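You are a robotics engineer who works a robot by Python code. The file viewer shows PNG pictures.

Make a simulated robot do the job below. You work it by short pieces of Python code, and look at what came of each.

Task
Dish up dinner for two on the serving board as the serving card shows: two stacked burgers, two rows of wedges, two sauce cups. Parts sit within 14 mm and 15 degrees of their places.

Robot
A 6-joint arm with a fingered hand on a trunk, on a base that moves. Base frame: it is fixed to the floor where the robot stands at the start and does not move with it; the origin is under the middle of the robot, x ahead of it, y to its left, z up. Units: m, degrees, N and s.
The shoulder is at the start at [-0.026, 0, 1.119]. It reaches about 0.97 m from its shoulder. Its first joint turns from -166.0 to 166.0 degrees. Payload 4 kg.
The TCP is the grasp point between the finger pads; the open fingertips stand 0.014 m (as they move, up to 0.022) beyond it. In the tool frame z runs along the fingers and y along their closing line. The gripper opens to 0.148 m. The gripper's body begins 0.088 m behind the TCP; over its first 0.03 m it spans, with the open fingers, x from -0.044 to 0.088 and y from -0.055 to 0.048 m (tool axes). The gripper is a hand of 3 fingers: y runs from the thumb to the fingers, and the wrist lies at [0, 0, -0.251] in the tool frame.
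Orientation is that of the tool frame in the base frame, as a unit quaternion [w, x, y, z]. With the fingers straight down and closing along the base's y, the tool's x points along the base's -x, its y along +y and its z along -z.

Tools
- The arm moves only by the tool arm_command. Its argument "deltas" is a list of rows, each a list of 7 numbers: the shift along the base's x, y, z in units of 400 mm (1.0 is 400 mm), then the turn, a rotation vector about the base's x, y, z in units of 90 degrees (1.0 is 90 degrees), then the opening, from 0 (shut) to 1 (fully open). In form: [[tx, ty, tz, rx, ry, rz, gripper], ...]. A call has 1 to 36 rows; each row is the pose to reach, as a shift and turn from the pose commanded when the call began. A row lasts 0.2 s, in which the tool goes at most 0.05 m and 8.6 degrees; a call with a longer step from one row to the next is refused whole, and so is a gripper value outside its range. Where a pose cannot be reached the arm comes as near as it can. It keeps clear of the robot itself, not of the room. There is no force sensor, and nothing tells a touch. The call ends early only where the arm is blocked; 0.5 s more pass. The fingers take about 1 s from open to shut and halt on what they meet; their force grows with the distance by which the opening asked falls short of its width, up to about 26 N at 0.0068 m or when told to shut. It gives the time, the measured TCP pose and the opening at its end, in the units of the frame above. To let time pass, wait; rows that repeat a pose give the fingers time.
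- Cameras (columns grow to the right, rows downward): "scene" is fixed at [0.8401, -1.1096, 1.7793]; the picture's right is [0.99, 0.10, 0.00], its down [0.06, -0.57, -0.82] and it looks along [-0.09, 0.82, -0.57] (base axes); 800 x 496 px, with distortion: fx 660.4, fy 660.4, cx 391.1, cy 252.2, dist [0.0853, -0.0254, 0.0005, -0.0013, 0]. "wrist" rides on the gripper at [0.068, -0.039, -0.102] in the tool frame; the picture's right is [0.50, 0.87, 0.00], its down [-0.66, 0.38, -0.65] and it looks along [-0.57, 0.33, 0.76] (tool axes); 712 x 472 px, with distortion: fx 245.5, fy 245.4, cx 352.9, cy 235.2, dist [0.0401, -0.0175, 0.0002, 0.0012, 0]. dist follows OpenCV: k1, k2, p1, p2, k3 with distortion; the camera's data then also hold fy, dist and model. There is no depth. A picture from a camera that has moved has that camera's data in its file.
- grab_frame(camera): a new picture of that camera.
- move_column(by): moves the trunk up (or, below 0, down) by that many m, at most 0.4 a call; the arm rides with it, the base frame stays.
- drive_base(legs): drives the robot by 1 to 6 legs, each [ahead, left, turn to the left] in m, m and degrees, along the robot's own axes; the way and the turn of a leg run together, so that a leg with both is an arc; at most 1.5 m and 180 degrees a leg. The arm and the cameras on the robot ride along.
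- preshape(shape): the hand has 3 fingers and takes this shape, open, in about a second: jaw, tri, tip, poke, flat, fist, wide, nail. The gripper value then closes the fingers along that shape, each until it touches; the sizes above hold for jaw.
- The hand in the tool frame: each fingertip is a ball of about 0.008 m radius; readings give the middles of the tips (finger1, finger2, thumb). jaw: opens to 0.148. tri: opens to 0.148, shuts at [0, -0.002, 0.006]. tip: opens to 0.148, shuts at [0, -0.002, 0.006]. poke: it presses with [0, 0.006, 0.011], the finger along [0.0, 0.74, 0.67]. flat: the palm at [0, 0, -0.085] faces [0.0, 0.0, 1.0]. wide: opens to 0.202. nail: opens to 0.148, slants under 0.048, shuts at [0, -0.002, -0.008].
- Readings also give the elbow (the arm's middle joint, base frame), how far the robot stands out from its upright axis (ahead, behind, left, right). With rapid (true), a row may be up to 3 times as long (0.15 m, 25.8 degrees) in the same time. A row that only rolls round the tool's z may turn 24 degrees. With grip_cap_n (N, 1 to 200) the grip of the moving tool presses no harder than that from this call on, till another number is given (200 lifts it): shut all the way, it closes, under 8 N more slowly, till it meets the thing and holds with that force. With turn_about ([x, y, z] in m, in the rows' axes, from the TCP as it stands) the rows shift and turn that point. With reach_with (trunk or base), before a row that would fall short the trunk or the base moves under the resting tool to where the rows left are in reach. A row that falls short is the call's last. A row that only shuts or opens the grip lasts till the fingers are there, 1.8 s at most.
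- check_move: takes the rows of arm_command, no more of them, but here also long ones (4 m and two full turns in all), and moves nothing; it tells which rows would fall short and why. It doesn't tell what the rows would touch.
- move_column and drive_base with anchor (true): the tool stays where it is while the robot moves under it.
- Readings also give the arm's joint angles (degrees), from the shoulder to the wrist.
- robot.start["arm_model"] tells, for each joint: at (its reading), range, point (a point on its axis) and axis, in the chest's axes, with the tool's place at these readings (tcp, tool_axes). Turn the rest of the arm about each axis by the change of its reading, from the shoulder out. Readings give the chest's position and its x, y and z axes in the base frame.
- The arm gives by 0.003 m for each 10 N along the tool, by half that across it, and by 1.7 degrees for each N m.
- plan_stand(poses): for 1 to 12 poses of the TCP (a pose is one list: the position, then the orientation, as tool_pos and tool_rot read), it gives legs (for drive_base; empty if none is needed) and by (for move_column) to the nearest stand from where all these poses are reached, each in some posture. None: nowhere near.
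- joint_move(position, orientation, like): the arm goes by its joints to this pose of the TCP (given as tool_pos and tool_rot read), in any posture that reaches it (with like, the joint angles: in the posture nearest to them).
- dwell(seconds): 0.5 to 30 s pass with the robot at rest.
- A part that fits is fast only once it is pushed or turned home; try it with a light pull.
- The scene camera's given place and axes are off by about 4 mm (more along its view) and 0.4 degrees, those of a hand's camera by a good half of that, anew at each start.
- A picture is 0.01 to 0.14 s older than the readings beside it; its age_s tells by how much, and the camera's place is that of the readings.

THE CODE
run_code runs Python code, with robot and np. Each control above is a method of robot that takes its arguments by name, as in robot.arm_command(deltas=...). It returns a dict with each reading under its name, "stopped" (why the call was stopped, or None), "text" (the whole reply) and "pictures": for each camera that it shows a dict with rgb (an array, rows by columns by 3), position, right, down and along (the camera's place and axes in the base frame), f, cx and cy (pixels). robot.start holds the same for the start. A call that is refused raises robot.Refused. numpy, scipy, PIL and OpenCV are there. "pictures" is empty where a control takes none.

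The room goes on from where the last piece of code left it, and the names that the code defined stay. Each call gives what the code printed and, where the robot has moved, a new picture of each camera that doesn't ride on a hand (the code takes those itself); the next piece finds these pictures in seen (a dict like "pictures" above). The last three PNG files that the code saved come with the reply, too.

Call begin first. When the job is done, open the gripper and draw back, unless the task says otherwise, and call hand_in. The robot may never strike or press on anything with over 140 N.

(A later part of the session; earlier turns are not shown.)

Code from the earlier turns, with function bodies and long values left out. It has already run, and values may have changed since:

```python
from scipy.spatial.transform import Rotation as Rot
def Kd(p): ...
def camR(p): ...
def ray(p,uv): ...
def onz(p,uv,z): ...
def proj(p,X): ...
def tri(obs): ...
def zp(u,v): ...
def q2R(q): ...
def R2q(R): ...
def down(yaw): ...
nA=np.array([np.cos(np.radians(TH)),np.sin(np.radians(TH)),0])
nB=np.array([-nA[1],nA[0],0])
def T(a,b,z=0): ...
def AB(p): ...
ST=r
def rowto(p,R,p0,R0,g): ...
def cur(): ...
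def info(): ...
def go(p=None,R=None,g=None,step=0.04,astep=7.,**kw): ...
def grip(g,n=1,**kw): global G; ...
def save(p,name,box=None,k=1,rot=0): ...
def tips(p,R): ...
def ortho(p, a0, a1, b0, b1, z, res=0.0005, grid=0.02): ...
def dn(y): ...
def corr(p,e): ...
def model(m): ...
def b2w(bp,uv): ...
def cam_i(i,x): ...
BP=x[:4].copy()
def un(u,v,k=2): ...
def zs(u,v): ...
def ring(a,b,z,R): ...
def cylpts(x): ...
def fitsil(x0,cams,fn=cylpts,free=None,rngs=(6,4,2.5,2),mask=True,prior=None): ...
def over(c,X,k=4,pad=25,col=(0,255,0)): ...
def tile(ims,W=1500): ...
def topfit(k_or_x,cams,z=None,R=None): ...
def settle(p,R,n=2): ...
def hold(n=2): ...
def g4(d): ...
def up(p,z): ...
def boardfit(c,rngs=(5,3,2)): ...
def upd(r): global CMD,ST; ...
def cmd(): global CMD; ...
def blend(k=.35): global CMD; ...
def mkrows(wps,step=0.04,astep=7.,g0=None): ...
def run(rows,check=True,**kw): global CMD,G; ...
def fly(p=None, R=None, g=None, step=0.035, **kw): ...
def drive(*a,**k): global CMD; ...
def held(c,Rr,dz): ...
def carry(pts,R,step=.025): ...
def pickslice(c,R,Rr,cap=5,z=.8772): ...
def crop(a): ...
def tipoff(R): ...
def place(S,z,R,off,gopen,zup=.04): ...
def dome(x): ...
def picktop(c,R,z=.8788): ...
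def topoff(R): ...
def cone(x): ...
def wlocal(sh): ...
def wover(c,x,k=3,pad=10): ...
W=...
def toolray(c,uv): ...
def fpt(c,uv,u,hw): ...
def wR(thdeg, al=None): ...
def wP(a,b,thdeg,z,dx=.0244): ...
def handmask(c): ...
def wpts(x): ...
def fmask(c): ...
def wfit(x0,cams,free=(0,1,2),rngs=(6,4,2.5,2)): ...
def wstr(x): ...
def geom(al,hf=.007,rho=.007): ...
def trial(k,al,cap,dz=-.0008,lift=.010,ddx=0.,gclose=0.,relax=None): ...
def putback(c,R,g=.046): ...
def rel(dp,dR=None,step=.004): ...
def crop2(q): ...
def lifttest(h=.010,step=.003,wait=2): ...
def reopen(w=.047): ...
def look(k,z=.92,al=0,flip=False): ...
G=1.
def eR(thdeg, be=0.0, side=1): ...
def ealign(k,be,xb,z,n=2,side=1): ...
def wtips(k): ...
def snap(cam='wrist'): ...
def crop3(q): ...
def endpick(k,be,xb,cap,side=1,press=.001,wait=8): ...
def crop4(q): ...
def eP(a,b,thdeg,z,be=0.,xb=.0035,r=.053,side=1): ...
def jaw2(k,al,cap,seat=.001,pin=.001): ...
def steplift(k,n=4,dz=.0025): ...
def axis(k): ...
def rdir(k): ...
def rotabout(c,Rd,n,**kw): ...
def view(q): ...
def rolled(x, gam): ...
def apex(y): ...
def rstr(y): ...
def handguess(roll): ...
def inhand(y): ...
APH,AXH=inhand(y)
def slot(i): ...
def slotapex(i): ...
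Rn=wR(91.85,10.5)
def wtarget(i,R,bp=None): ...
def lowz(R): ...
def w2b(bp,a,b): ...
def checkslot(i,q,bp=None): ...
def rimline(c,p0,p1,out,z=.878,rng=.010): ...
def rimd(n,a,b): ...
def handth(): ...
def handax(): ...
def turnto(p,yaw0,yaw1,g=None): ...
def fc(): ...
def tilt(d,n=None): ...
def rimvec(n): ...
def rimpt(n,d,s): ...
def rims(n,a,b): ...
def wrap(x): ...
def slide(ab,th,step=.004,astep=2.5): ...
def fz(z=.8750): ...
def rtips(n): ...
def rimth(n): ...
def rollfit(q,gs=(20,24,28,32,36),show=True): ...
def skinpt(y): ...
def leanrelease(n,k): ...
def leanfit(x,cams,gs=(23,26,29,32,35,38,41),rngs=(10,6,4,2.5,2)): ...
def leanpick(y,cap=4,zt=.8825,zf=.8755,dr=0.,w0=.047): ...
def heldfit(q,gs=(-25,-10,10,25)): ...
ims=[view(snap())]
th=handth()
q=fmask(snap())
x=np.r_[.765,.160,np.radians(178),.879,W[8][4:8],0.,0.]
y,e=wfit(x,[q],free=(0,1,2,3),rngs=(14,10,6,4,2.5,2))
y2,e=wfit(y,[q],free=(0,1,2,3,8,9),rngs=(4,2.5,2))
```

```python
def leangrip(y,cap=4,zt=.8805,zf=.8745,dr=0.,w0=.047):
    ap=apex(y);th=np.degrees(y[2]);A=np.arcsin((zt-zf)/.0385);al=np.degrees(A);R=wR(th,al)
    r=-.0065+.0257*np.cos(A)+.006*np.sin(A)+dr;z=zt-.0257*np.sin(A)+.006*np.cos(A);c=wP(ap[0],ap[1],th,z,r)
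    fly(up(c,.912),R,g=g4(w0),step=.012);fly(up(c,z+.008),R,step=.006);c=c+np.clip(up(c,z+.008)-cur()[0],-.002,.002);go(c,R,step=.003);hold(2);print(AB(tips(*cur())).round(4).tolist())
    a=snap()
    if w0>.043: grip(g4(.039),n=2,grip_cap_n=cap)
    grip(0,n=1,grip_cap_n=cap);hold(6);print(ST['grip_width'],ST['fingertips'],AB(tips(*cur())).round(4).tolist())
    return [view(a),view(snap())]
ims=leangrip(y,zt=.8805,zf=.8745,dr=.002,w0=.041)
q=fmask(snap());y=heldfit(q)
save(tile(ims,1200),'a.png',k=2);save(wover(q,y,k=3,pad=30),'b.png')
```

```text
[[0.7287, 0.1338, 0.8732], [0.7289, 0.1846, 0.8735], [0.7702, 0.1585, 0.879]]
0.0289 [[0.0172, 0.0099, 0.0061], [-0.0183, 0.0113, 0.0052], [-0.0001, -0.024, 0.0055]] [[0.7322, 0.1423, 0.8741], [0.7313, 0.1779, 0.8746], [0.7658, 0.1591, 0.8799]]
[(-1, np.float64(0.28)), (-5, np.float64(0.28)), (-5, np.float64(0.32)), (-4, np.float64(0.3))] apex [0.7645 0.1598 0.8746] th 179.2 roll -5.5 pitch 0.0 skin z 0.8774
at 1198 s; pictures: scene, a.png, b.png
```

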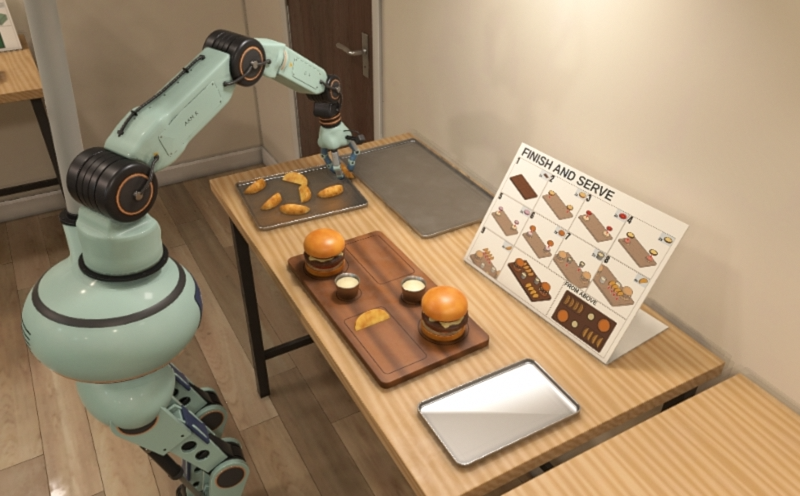

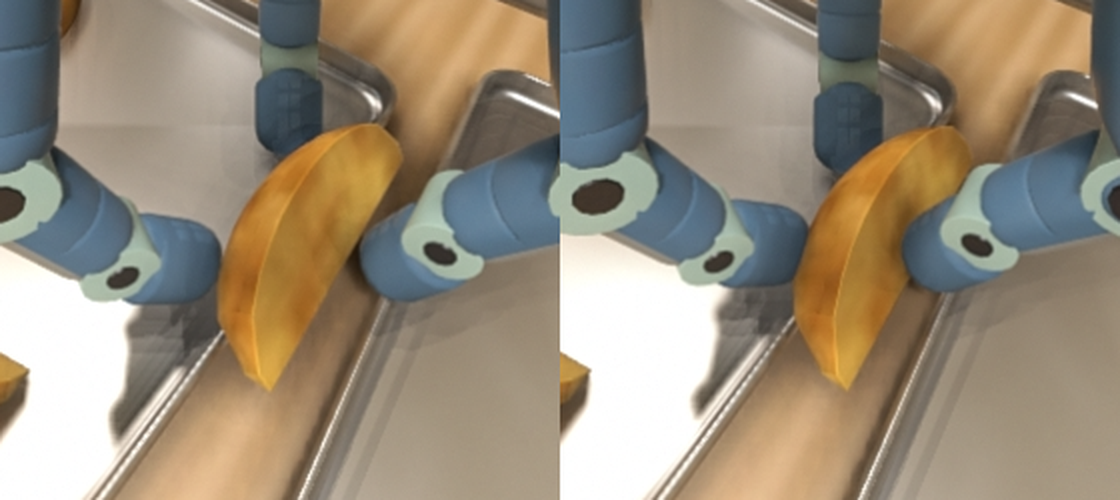

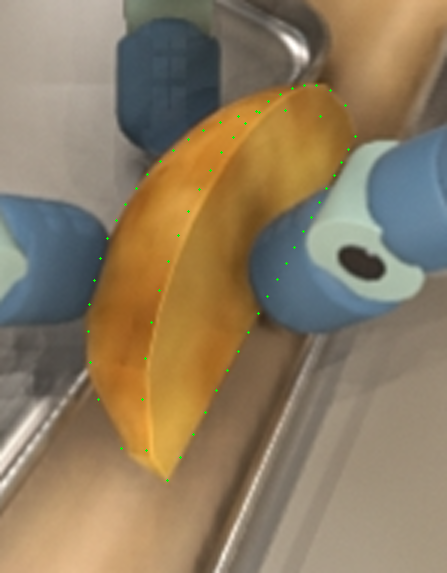

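```python
ims=[]
for i in range(2):
    tilt(-4,3);q=fmask(snap());ims.append(view(q));print(ST['grip_width'],ST['fingertips'],AB(tips(*cur())).round(4).tolist());y=heldfit(q)
save(tile(ims,1200),'a.png',k=2);save(wover(q,y,k=3,pad=30),'b.png')
```

```text
0.0295 [[0.0172, 0.0099, 0.0061], [-0.0193, 0.0103, 0.0059], [-0.0001, -0.024, 0.0055]] [[0.7346, 0.1426, 0.8762], [0.7348, 0.1791, 0.8765], [0.7686, 0.1593, 0.8798]]
[(-9, np.float64(0.34)), (-10, np.float64(0.39)), (-10, np.float64(0.3)), (-10, np.float64(0.35))] apex [0.7671 0.1602 0.8747] th 178.9 roll -9.6 pitch 0.0 skin z 0.8797
0.0297 [[0.0172, 0.0099, 0.0061], [-0.0197, 0.0099, 0.0053], [-0.0001, -0.024, 0.0055]] [[0.7345, 0.1428, 0.877], [0.7351, 0.1797, 0.8779], [0.7687, 0.1595, 0.8782]]
[(-15, np.float64(0.3)), (-15, np.float64(0.3)), (-15, np.float64(0.3)), (-15, np.float64(0.28))] apex [0.767  0.1602 0.8737] th 178.9 roll -15.3 pitch 0.0 skin z 0.8816
at 1201 s; pictures: scene, a.png, b.png
```

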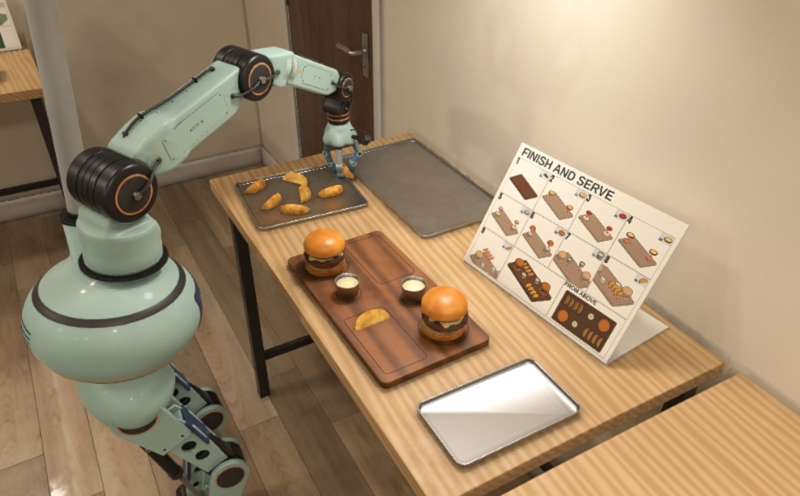

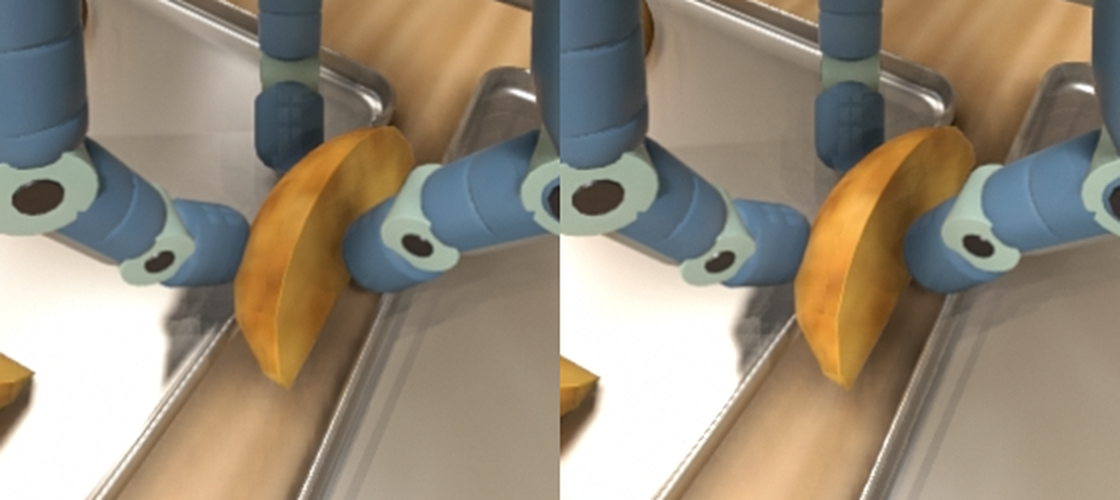

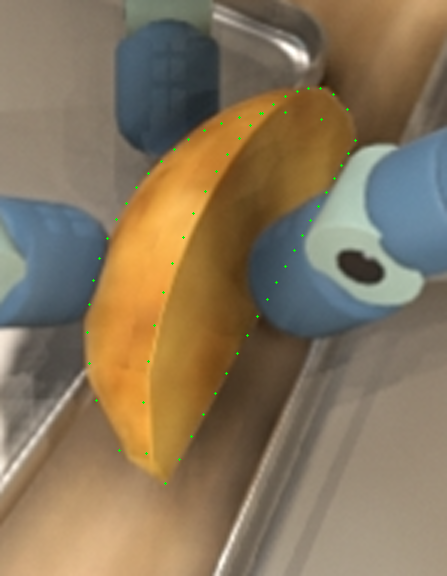

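```python
print(cmd()[0]-cur()[0]);ims=[view(snap())]
rel([0,0,.005],step=.002);hold(1);ims.append(view(snap()));print(ST['grip_width'],ST['fingertips'])
rel([0,0,.007],step=.002);hold(2);ims.append(view(snap()));print(ST['grip_width'],ST['fingertips'],cmd()[0]-cur()[0])
upd(robot.dwell(seconds=4));q=fmask(snap());ims.append(view(q));print(ST['grip_width'],ST['fingertips'])
y=heldfit(q);print(inhand(y))
save(tile(ims,1200),'a.png',k=1.5)
```

```text
[-0.00141531 -0.00050082 -0.00302595]
0.0296 [[0.0172, 0.0099, 0.0061], [-0.019, 0.0112, 0.005], [-0.0001, -0.024, 0.0055]]
0.0296 [[0.0172, 0.0099, 0.0061], [-0.019, 0.0112, 0.005], [-0.0001, -0.024, 0.0055]] [-0.00041531 -0.00060082 -0.00032595]
0.0295 [[0.0172, 0.0099, 0.0061], [-0.019, 0.0112, 0.005], [-0.0001, -0.024, 0.0055]]
[(-14, np.float64(0.24)), (-14, np.float64(0.24)), (-13, np.float64(0.33)), (-15, np.float64(0.24))] apex [0.7663 0.1606 0.8827] th 178.8 roll -14.0 pitch 0.0 skin z 0.8899
(array([-0.00054045, -0.02227566,  0.01033318]), array([ 0.99999033,  0.00286254, -0.00333853]))
at 1208 s; pictures: scene, a.png
```

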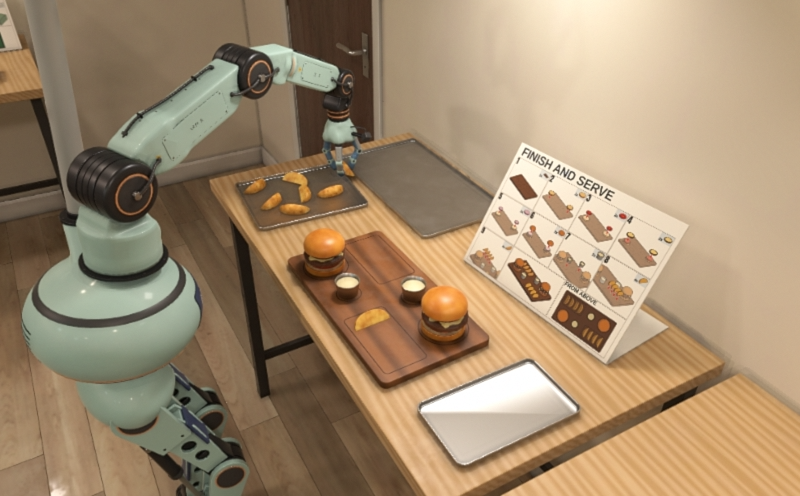

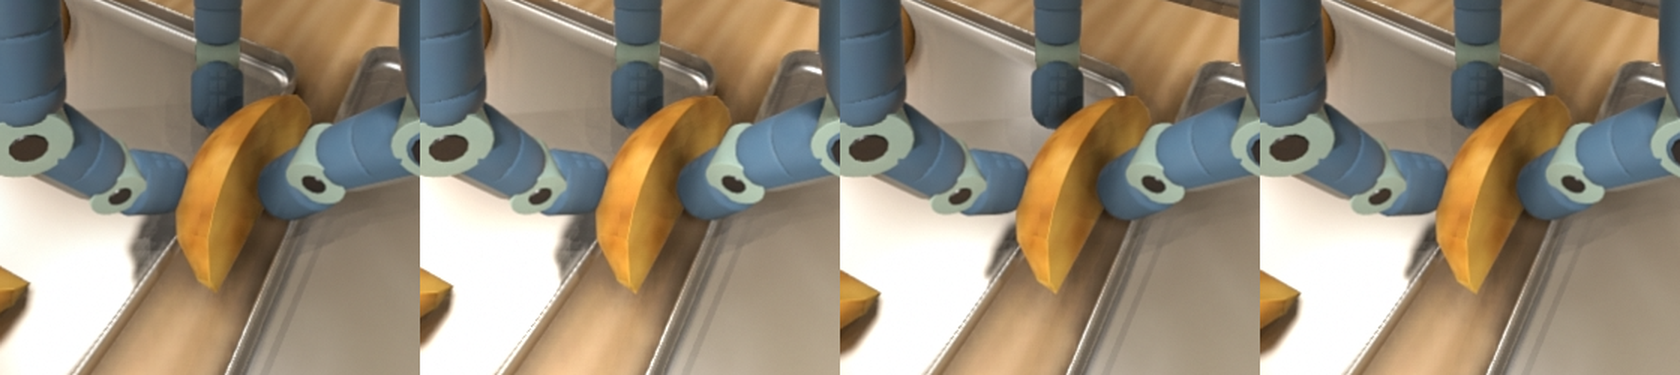

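```python
def turnrows(pts,th0,th1,al0,al1,step=.02,astep=5):
    # piecewise path with the skin direction turning from th0 to th1 (unwrapped) in proportion
    P=[cmd()[0]]+list(pts);L=np.r_[0,np.cumsum([np.linalg.norm(b-a) for a,b in zip(P,P[1:])])];n=int(max(np.ceil(L[-1]/step),np.ceil(abs(th1-th0)/astep),1));rows=[]
    for i in range(1,n+1):
        t=i/n;p=np.array([np.interp(t*L[-1],L,[x[j] for x in P]) for j in range(3)]);rows.append((p,wR(th0+(th1-th0)*t,al0+(al1-al0)*t),G))
    return rows
def handal(): return np.degrees(np.arcsin(-cmd()[1].apply([0,1.,0])[2]))
def unw(th): return (th+175)%360-175   # skin direction within the wrist's range
def besttilt():
    f=np.array(ST['fingertips']);als=np.arange(-10,25,.5);d=[abs((wR(0,a).apply(f)[:,2].min()-.0045)-wR(0,a).apply(APH)[2]) for a in als];return als[int(np.argmin(d))]
def tosl(i,al):
    u,v,sg=slot(i);th1=np.degrees(BP[3])+sg*90;th0=unw(handth());Rn=wR(th1,al)
    carry([up(cmd()[0],.96)],cmd()[1],step=.012)
    c=wtarget(i,Rn);p=AB(cmd()[0])
    if sg>0:
        run(turnrows([T(.66,-.12,.96)],th0,th1,handal(),al));carry([T(.66,-.24,.96),T(.60,-.39,.96),T(.519,-.45,.96),up(c,.96)],Rn,step=.02)
    else:
        run(turnrows([T(.66,-.12,.96)],th0,th1,handal(),al));carry([up(c,.96)],Rn,step=.02)
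    print(ST['grip_width'],ST['fingertips']);return Rn
def lay(i,Rn,wopen=.042):
    global APH,AXH
    c=wtarget(i,Rn);c[2]=lowz(Rn)+.0015
    fly(up(c,c[2]+.03),Rn,step=.008);q1=fmask(snap());y=heldfit(q1);A2,X2=inhand(y);print('in hand',(A2*1000).round(1),X2.round(3))
    if np.linalg.norm(A2-APH)>.004: raise RuntimeError('moved in hand')
    bp=boardfit(q1)
    if np.abs(bp-BP)[:2].max()>.004: bp=BP
    dy=np.degrees(np.arctan2(*(lambda v:(v@nB,v@nA))(Rn.apply(AXH))))-90-(np.degrees(BP[3])+slot(i)[2]*90);dy=wrap(dy);print('yaw off',dy)
    if abs(dy)>1.5: Rn=Rot.from_euler('z',-dy,degrees=True)*Rn
    c2=wtarget(i,Rn,bp);c2[2]=c[2]
    fly(up(c2,c2[2]+.007),Rn,step=.005);c2=c2+np.clip(up(c2,c2[2]+.007)-cur()[0],-.0015,.0015);go(c2,Rn,step=.002);hold(2);ims=[view(q1),view(snap())];print(ST['fingertips'],(cur()[0]-c2).round(4))
    w0=ST['grip_width']
    for w_ in (w0+.006,max(wopen,w0+.012)):
        grip(g4(w_),n=3);ims.append(view(snap()))
    rel([0,0,.035],step=.007);hold(2);q=snap();x=checkslot(i,q)
    save(tile(ims,1200),'a.png',k=1.5);save(wover(q,x,k=3,pad=60),'b.png')
APH,AXH=inhand(y);al=besttilt();print(al,handal(),handth())
Rn=tosl(1,al);lay(1,Rn)
```

```text
-9.0 0.9657577947507163 -181.08145563636793
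0.029 [[0.0172, 0.0099, 0.0061], [-0.019, 0.0112, 0.005], [-0.0001, -0.024, 0.0055]]
[(-27, np.float64(0.25)), (-26, np.float64(0.24)), (48, np.float64(0.21)), (49, np.float64(0.22))] apex [ 0.5177 -0.5165  0.9283] th 92.3 roll 48.0 pitch 0.0 skin z 0.9059
in hand [  1.9 -24.4  -5.4] [ 1.    -0.008 -0.005]
Traceback (most recent call last):
  File "code121", line 37, in <module>
    Rn=tosl(1,al);lay(1,Rn)
                  ~~~^^^^^^
  File "code121", line 24, in lay
    if np.linalg.norm(A2-APH)>.004: raise RuntimeError('moved in hand')
                                    ^^^^^^^^^^^^^^^^^^^^^^^^^^^^^^^^^^^
RuntimeError: moved in hand
at 1221 s; pictures: scene
```

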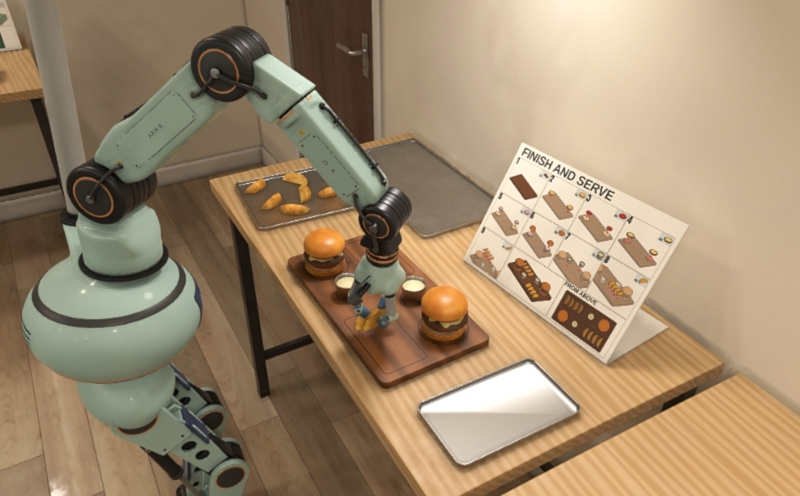

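```python
def heldfit(q,gs=None):
    out=[];gs=gs or (handal()-30,handal()-15)
    for g in gs:
        try: y,e=wfit(handguess(g),[q],free=(0,1,2,3,8),rngs=(14,10,6,4,2.5,2));out.append((e,g,y))
        except ValueError: pass
    e,g,y=min(out,key=lambda o:o[0]);print([(round(np.degrees(o[2][8])),round(float(o[0]),2)) for o in out],rstr(y));return y
def besttilt():
    f=np.array(ST['fingertips'])
    for a in np.arange(18,-.1,-.5):
        if wR(0,a).apply(APH)[2]-(wR(0,a).apply(f)[:,2].min()-.0045)<.0015: break
    return a
al=besttilt();print(al);Rn=wR(np.degrees(BP[3])+90,al);lay(1,Rn)
```

```text
2.0
[(-12, 0.2), (-12, 0.2)] apex [ 0.519  -0.51    0.9157] th 91.9 roll -12.1 pitch 0.0 skin z 0.9220
in hand [ -0.5 -22.4  10. ] [ 1.    -0.     0.001]
board shift mm [-0.4  0.2] deg -0.01 83 0.3
yaw off -0.17058835287917873
[[0.0172, 0.0099, 0.0061], [-0.019, 0.0112, 0.005], [-0.0001, -0.0229, 0.0058]] [ 0.0001 -0.0002  0.0018]
slot 1 err uv mm [ 0.6 -0.5] deg 0.1 res 0.21
at 1231 s; pictures: scene, a.png, b.png
```

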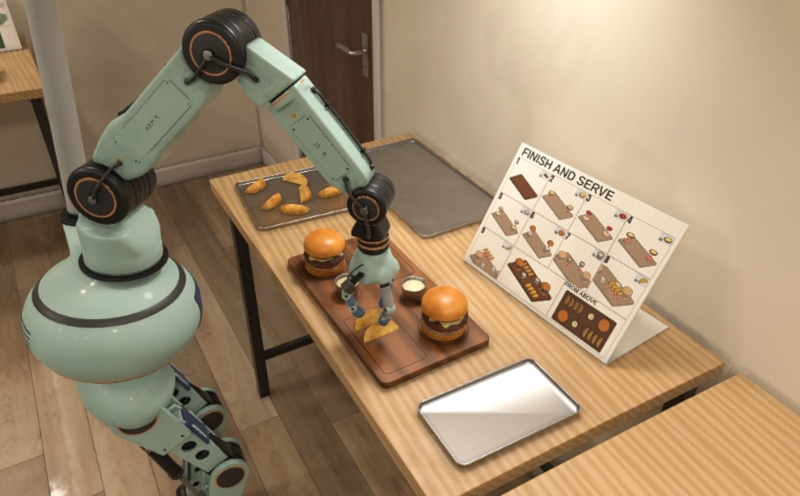

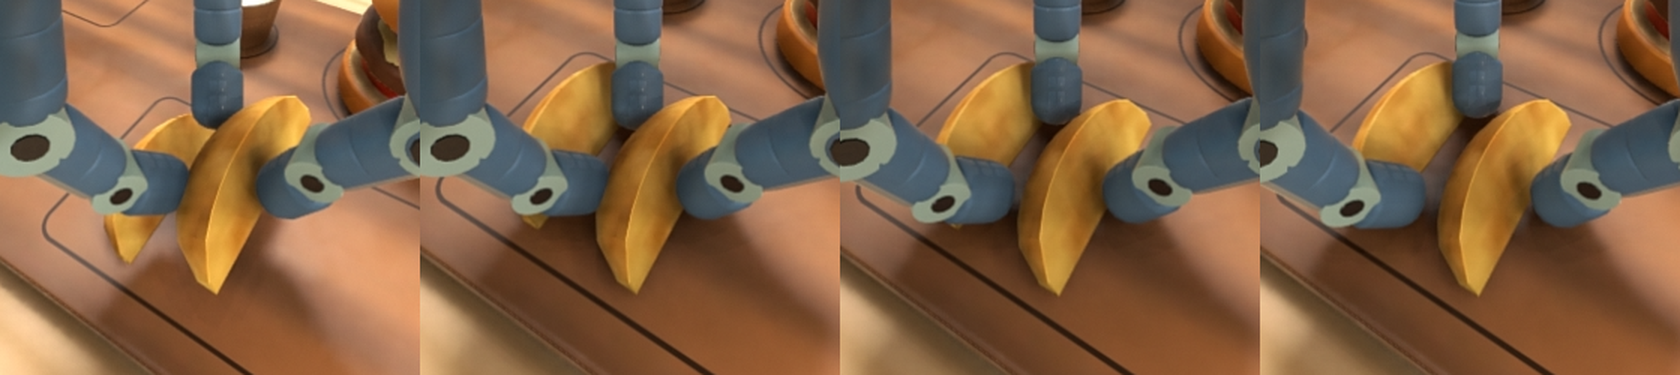

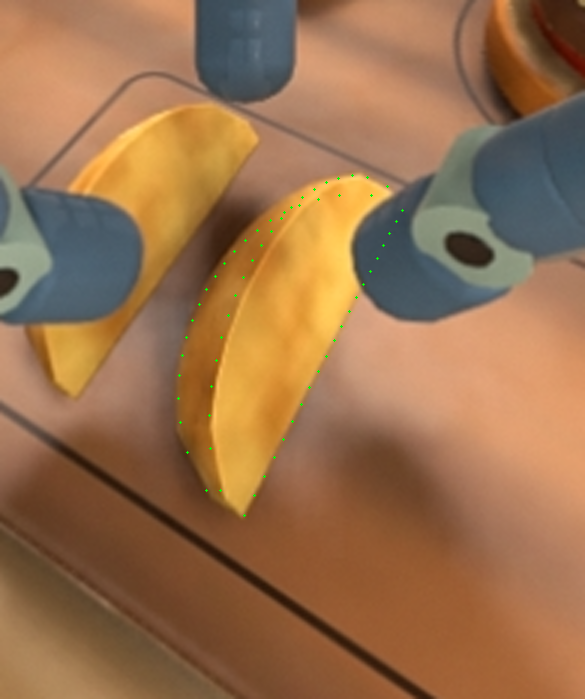

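```python
def back(k):
    th0=unw(handth());th1=unw(np.degrees(W[k][2]));al=handal()
    go(up(cmd()[0],.97),step=.02);p=AB(cmd()[0])
    pts=[T(.519,-.45,.98),T(.60,-.39,.98)] if p[1]<-.42 else []
    run(mkrows([(x,None) for x in pts+[T(.66,-.2,.98)]],step=.035))
    run(turnrows([wP(W[k][0],W[k][1],th1,.96,.02)],th0,th1,al,0,step=.035,astep=7))
def jaw3(k,al=25,cap=3,seat=.001,pin=.001,zf=.8748):
    x=W[k];th=np.degrees(x[2]);R=wR(th,al);A=np.radians(al)
    D=(.0060+.0355*.766-.0055*.643)/(np.cos(A)*.766+np.sin(A)*.643);rt=D-.004
    zc=zf+rt/2*np.sin(A)+.006*np.cos(A)-.0039;c=wP(x[0],x[1],th,zc,.0355-.004*np.cos(A)+.006*np.sin(A)+pin);w_=2*(rt-.008)
    fly(up(c,.908),R,g=g4(w_),step=.012);fly(up(c,zc+.008),R,step=.006);c=c+np.clip(up(c,zc+.008)-cur()[0],-.002,.002);go(c+[0,0,.0015],R,step=.003);hold(2);print(wtips(k).tolist())
    grip(0,n=1,grip_cap_n=cap);hold(6);print(ST['grip_width'],ST['fingertips'])
    t=np.radians(th);rel(T(-(seat+pin)*np.cos(t),-(seat+pin)*np.sin(t),0));hold(2);fz(zf);hold(4);print(wtips(k).tolist(),ST['grip_width'])
back(6);q=look(6);jaw3(6);ims=[view(snap())]
tilt(9);fz();ims.append(view(snap()));print(wtips(6).tolist(),ST['grip_width']);print(info())
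s=rims('L',.688,.23)
slide(rimpt('L',-.13,s),rimth('L'));ims.append(view(snap()));print(rtips('L'))
save(tile(ims),'b.png',k=2)
```

```text
wedge 6 [0.673 0.095] th -85.8 z 0.8690 [] 0.2
[[0.0459, 0.0234, 0.875], [0.0461, -0.0221, 0.8733], [0.0096, 0.001, 0.8897]]
0.0178 [[0.0073, 0.0061, 0.0051], [-0.0082, 0.0067, 0.0047], [-0.0004, -0.0217, 0.0056]]
[[0.0377, 0.0074, 0.876], [0.038, -0.0086, 0.8764], [0.0123, -0.0004, 0.8873]] 0.0187
[[0.0359, 0.006, 0.8757], [0.0352, -0.0116, 0.8764], [0.0135, -0.0017, 0.8902]] 0.0186
t 1254.8 tcpAB [0.6744 0.0604 0.8827] rot [ -29.2  -18.5 -170.7] w 0.0186 J [-7.9, 47.2, 0.0, 90.5, 49.2, 46.2, 55.3] base [ 0.15  -0.158] -0.3
None
([[-0.1328, -0.6813, 0.875], [-0.133, -0.6632, 0.8754], [-0.109, -0.6734, 0.8899]], 0.0184)
at 1258 s; pictures: scene, b.png
```

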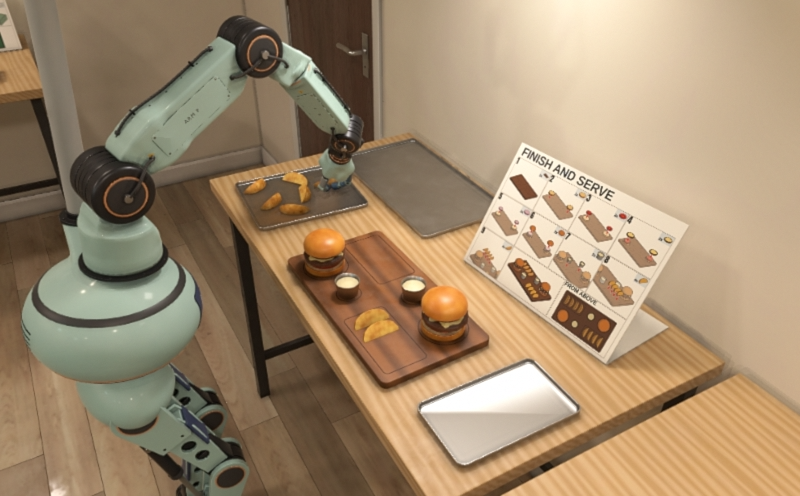

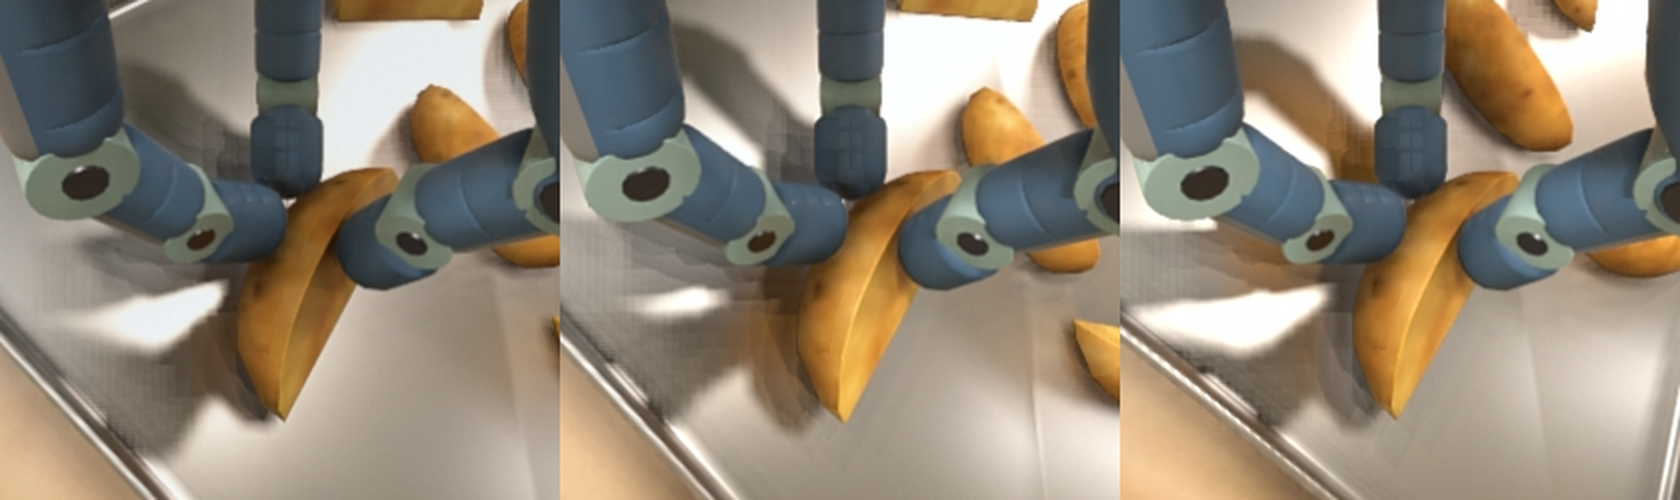

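```python
def overrim(n,k,s,dend=-.027):
    slide(rimpt(n,-.047,s),rimth(n));ims=[view(snap())];print(rtips(n))
    tilt(49-handal());fz();q=fmask(snap());ims.append(view(q));print(rtips(n))
    for fr in (.5,1):
        d=(dend-rimd(n,*AB(tips(*cur())[:2].mean(0))[:2]))*fr;rel(rimvec(n)*d,step=.002);hold(2)
    ims.append(view(snap()));print(rtips(n))
    q,v=leanrelease(n,k);ims.append(v)
    y,e=leanfit(W[k],[q]);print(rstr(y),rimd(n,*apex(y)[:2]))
    save(tile(ims,1200),'a.png',k=1.5);save(wover(q,y,k=3,pad=50),'b.png');return y,q
y,q=overrim('L',6,s)
```

```text
([[-0.0468, -0.6836, 0.8745], [-0.0467, -0.6656, 0.8758], [-0.024, -0.6751, 0.8898]], 0.0183)
([[-0.0474, -0.684, 0.8762], [-0.0479, -0.6687, 0.8757], [-0.0292, -0.6776, 0.894]], 0.0175)
([[-0.0272, -0.6836, 0.8746], [-0.0266, -0.6701, 0.8744], [-0.0073, -0.6766, 0.8931]], 0.0175)
[(23, np.float64(0.59)), (26, np.float64(0.51)), (29, np.float64(0.28)), (32, np.float64(0.2)), (35, np.float64(0.32)), (38, np.float64(0.31)), (41, np.float64(0.31))]
apex [0.6933 0.2469 0.8849] th -94.5 roll 32.0 pitch 0.0 skin z 0.8690 0.013946134501683138
at 1278 s; pictures: scene, a.png, b.png
```

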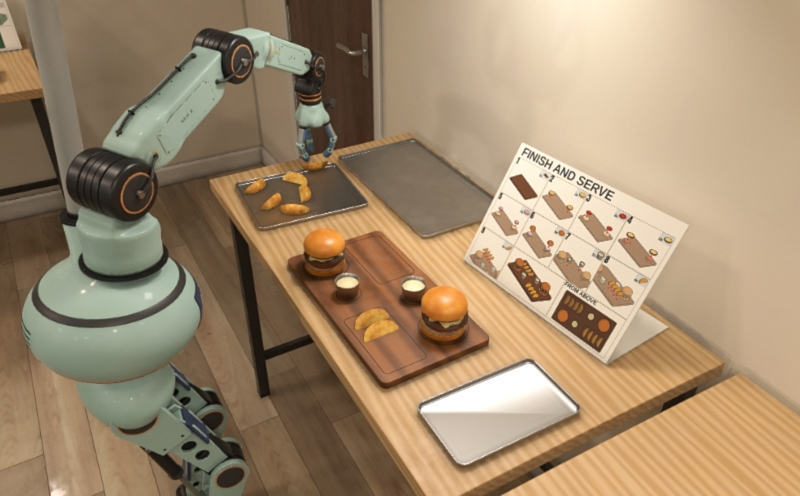

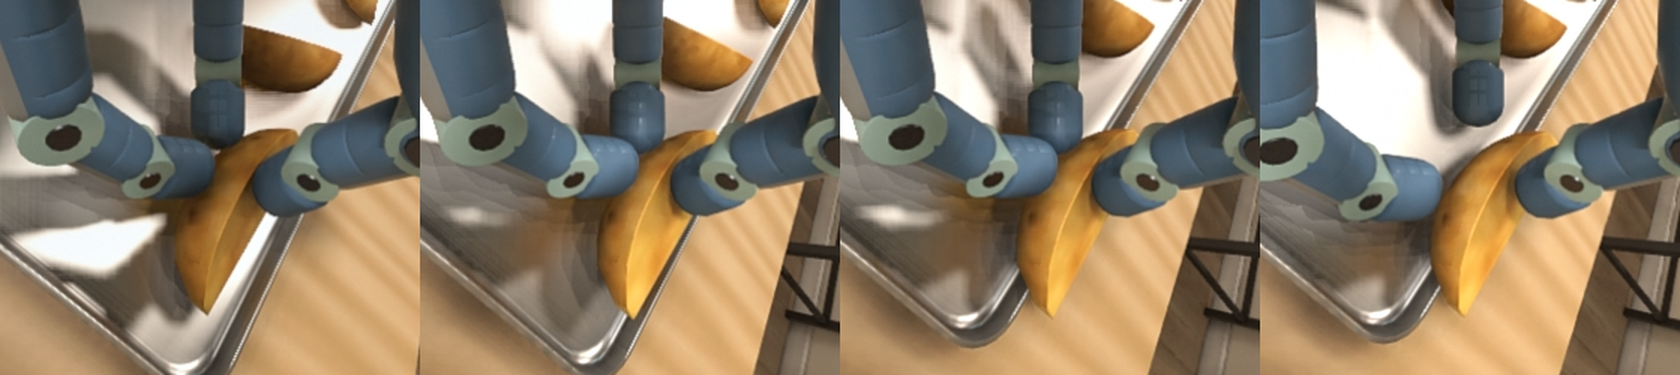

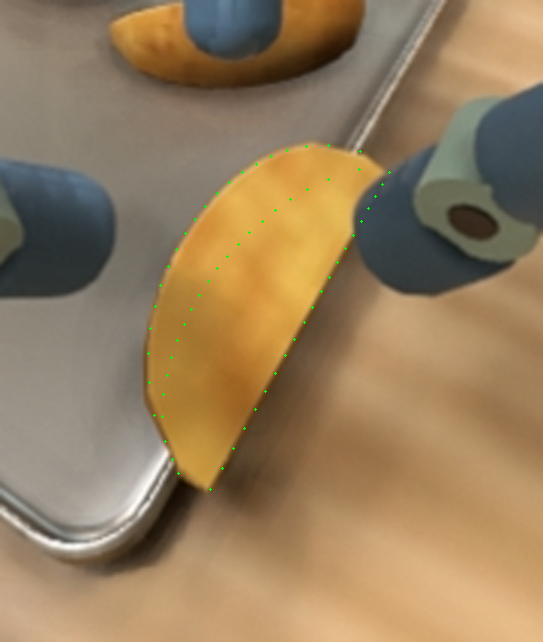

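```python
ims=leangrip(y,zt=.8805,zf=.8748,w0=.047);hold(4)
q=fmask(snap());ims.append(view(q));y=heldfit(q,(-25,-10,10,30))
save(tile(ims,1200),'a.png',k=2);save(wover(q,y,k=3,pad=30),'b.png')
```

```text
[[0.7163, 0.2111, 0.8742], [0.6602, 0.2162, 0.8746], [0.6932, 0.2599, 0.8818]]
0.0351 [[0.0195, 0.0124, 0.0047], [-0.0183, 0.011, 0.0047], [0.0002, -0.0237, 0.0051]] [[0.7092, 0.2151, 0.8769], [0.6716, 0.2195, 0.877], [0.6928, 0.2522, 0.882]]
[(1, 0.31), (2, 0.31), (2, 0.3), (2, 0.33)] apex [0.6944 0.2497 0.8793] th -93.8 roll 1.5 pitch 0.0 skin z 0.8785
at 1287 s; pictures: scene, a.png, b.png
```

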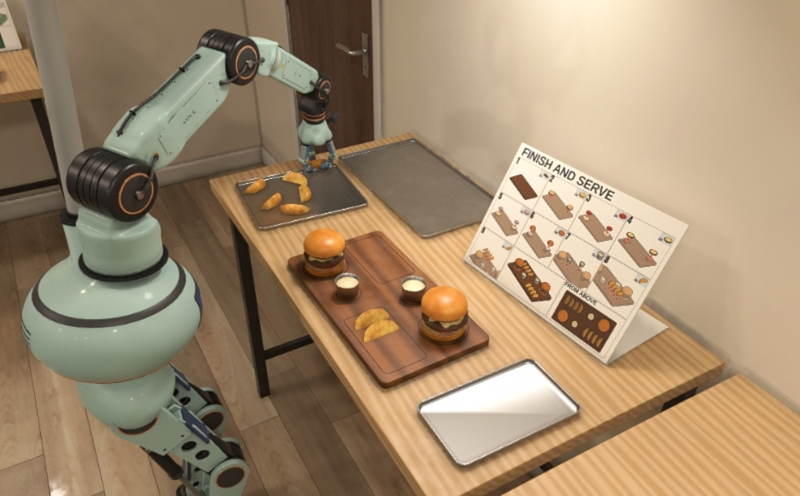

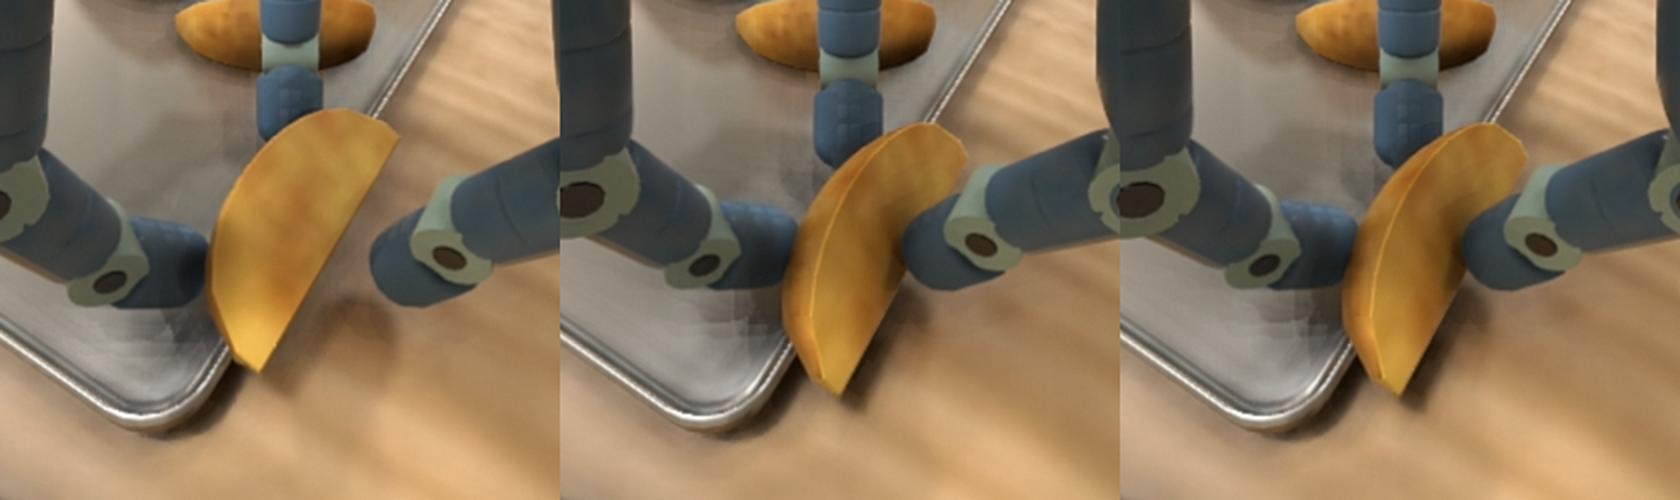

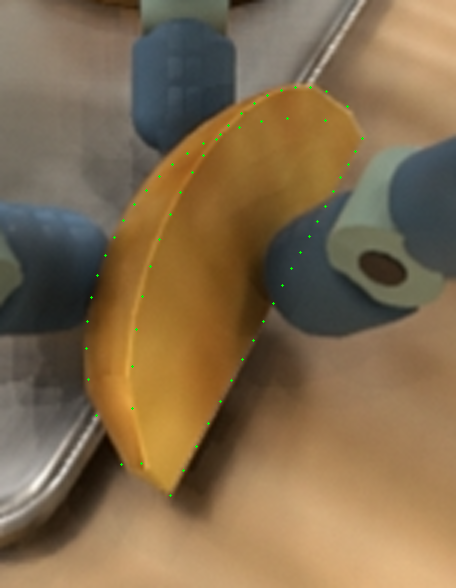

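```python
def regrip(al=5,zf=.8745,w=.041):
    grip(g4(w),n=4);v=view(snap());p,R=cmd();Rn=wR(handth(),al);f=np.array(ST['fingertips']);c=tips(*cur())[:2].mean(0);c[2]=zf
    go(c-Rn.apply(f[:2].mean(0)),Rn,step=.002,astep=2);hold(2);fz(zf);print(AB(tips(*cur())).round(4).tolist());v2=view(snap())
    grip(0,n=1,grip_cap_n=4);hold(8);print(ST['grip_width'],ST['fingertips'],AB(tips(*cur())).round(4).tolist());return [v,v2]
ims=regrip();q=fmask(snap());ims.append(view(q));y=heldfit(q,(-25,-10,10))
save(tile(ims,1200),'a.png',k=2);save(wover(q,y,k=3,pad=30),'b.png')
```

```text
[[0.7133, 0.2135, 0.8746], [0.6653, 0.2175, 0.8744], [0.6925, 0.2577, 0.878]]
0.0318 [[0.0203, 0.0123, 0.0063], [-0.0193, 0.0105, 0.0063], [0.0004, -0.0236, 0.0059]] [[0.7096, 0.2158, 0.8745], [0.6703, 0.2207, 0.8747], [0.6926, 0.253, 0.8781]]
[(-5, 0.31), (-5, 0.32), (-5, 0.29)] apex [0.6943 0.2505 0.8765] th -92.8 roll -4.8 pitch 0.0 skin z 0.8790
at 1292 s; pictures: scene, a.png, b.png
```

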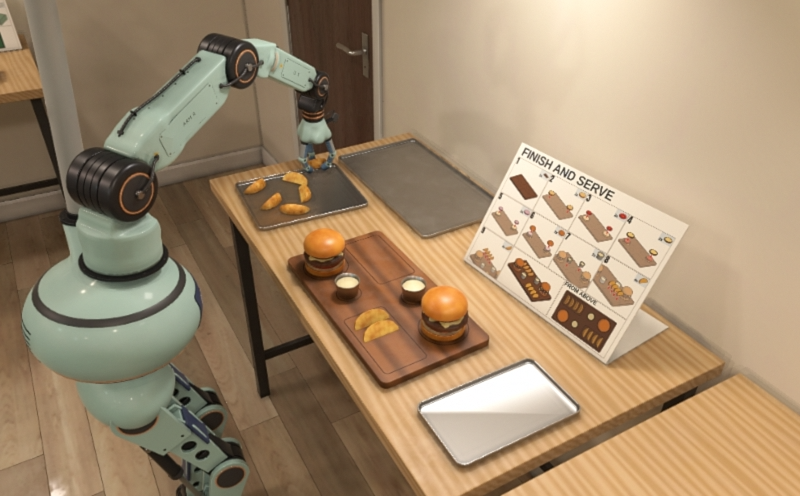

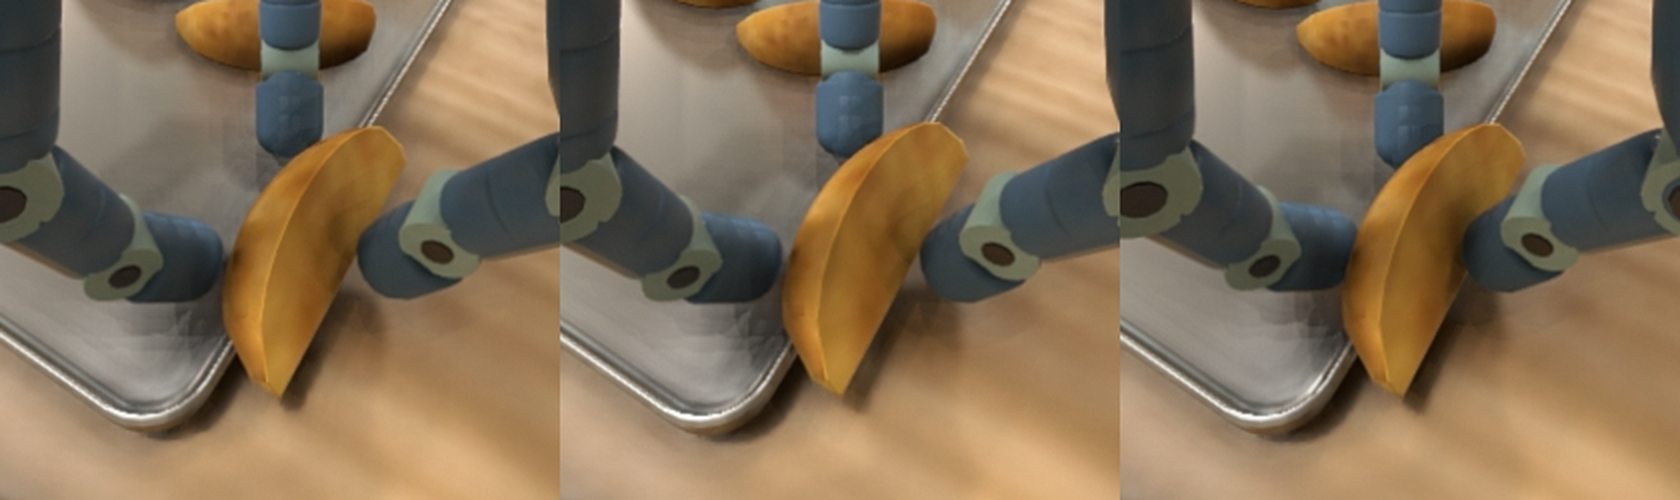

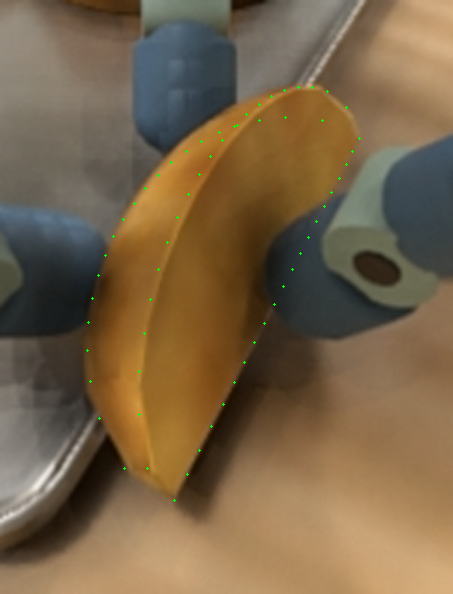

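```python
def liftcheck(y0):
    global APH,AXH
    A0,_=inhand(y0);w0=ST['grip_width'];ims=[view(snap())]
    rel([0,0,.004],step=.002);rel([0,0,.007],step=.003);hold(2);ims.append(view(snap()));print(ST['grip_width'],ST['fingertips'])
    upd(robot.dwell(seconds=3));q=fmask(snap());ims.append(view(q));print(ST['grip_width'],ST['fingertips'])
    y=heldfit(q,(np.degrees(y0[8]),np.degrees(y0[8])-8));APH,AXH=inhand(y);print((A0*1000).round(1),(APH*1000).round(1),AXH.round(3));save(tile(ims,1200),'c.png',k=2)
    return np.linalg.norm(A0-APH)<.003 and abs(ST['grip_width']-w0)<.004
ok=liftcheck(y);print(ok)
```

```text
0.0321 [[0.0199, 0.0107, 0.005], [-0.0193, 0.0105, 0.0063], [0.0004, -0.0236, 0.0059]]
0.0321 [[0.0199, 0.0107, 0.005], [-0.0193, 0.0105, 0.0063], [0.0004, -0.0236, 0.0059]]
[(-7, 0.21), (-7, 0.2)] apex [0.6952 0.25   0.8869] th -92.8 roll -7.4 pitch 0.0 skin z 0.8908
[  2.2 -21.1   7.2] [  2.4 -21.2   8.1] [ 1.    -0.029  0.001]
True
at 1298 s; pictures: scene, c.png
```

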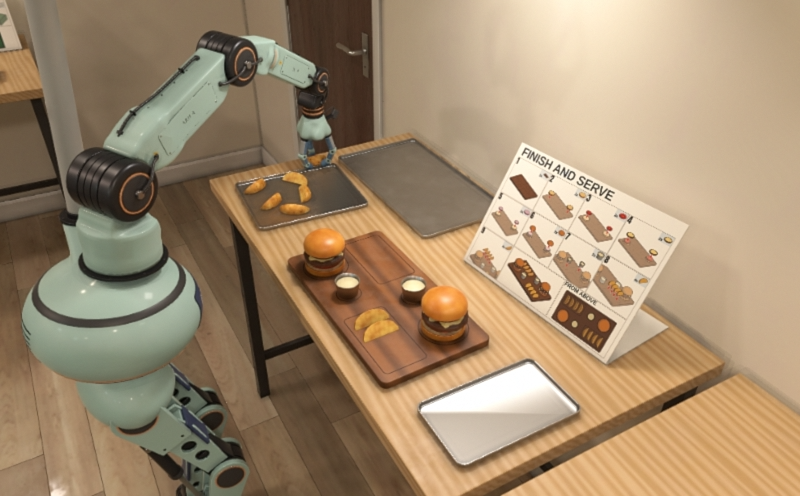

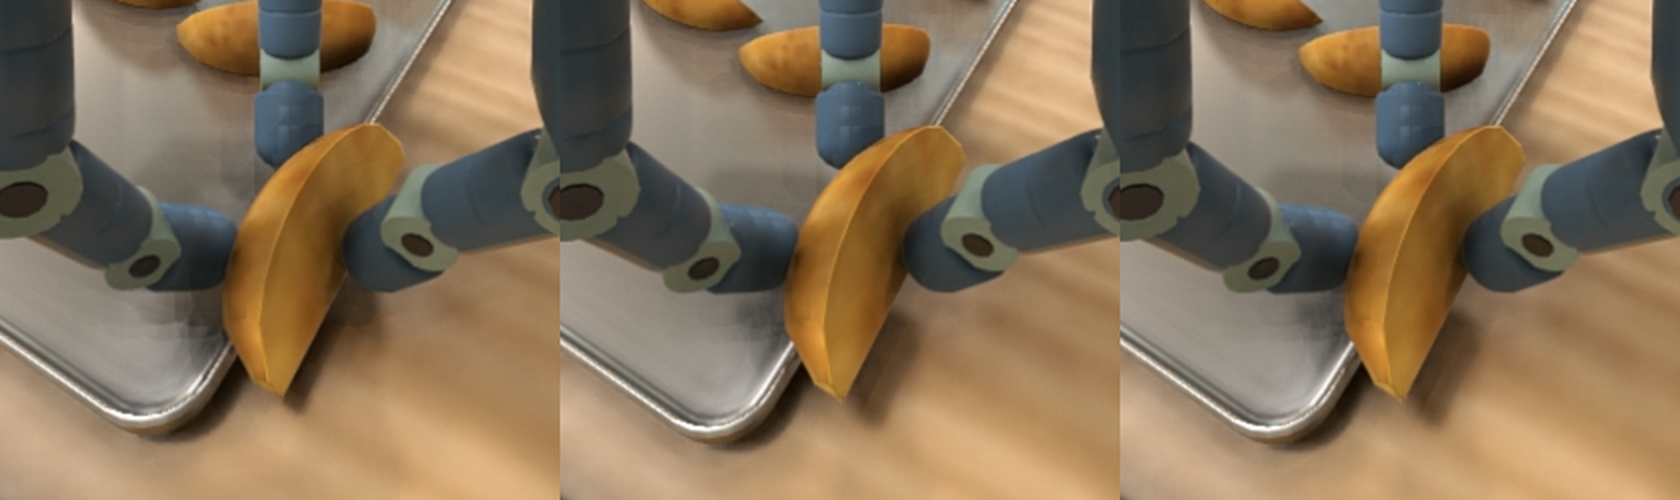

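```python
al=besttilt();print(al);Rn=tosl(2,al);lay(2,Rn)
```

```text
0.0
0.0318 [[0.0199, 0.0107, 0.005], [-0.0201, 0.0112, 0.0053], [0.0001, -0.0239, 0.0058]]
[(66, 0.29), (45, 0.21)] apex [ 0.5196 -0.5541  0.9255] th 94.2 roll 45.2 pitch 0.0 skin z 0.9042
in hand [  3.8 -22.5  -1.8] [ 0.999 -0.04  -0.004]
Traceback (most recent call last):
  File "code128", line 1, in <module>
    al=besttilt();print(al);Rn=tosl(2,al);lay(2,Rn)
                                          ~~~^^^^^^
  File "code121", line 24, in lay
    if np.linalg.norm(A2-APH)>.004: raise RuntimeError('moved in hand')
                                    ^^^^^^^^^^^^^^^^^^^^^^^^^^^^^^^^^^^
RuntimeError: moved in hand
at 1316 s; pictures: scene
```

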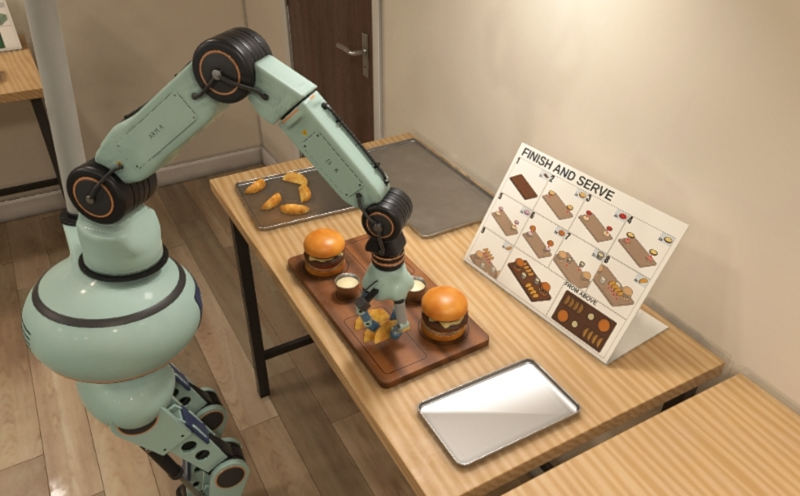

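```python
YH=[ -7.4-5.0 ]
def predheld(rollrel):
    p,R=cur();ap=AB(p+R.apply(APH));v=R.apply(AXH);th=np.arctan2(v@nB,v@nA)-np.pi/2;g=np.radians(rollrel+handal());d=.015*(1-np.cos(g))
    return np.r_[ap[0]-d*np.cos(th),ap[1]-d*np.sin(th),th,ap[2]-.015*np.sin(g),W[8][4:8],g,0.]
RH=-12.4
q=fmask(snap());y0=predheld(RH);y,e=wfit(y0,[q],free=(0,1,2,3,8),rngs=(4,3,2));print(rstr(y),e,inhand(y))
save(tile([wover(q,y0,k=3,pad=40),wover(q,y,k=3,pad=40)]),'b.png',k=1.3)
```

```text
apex [ 0.5206 -0.5529  0.9156] th -266.2 roll -11.8 pitch 0.0 skin z 0.9218 0.2362456088228908 (array([ 0.00282349, -0.021395  ,  0.00803033]), array([ 0.99945836, -0.03260775, -0.00444099]))
at 1316 s; pictures: b.png
```

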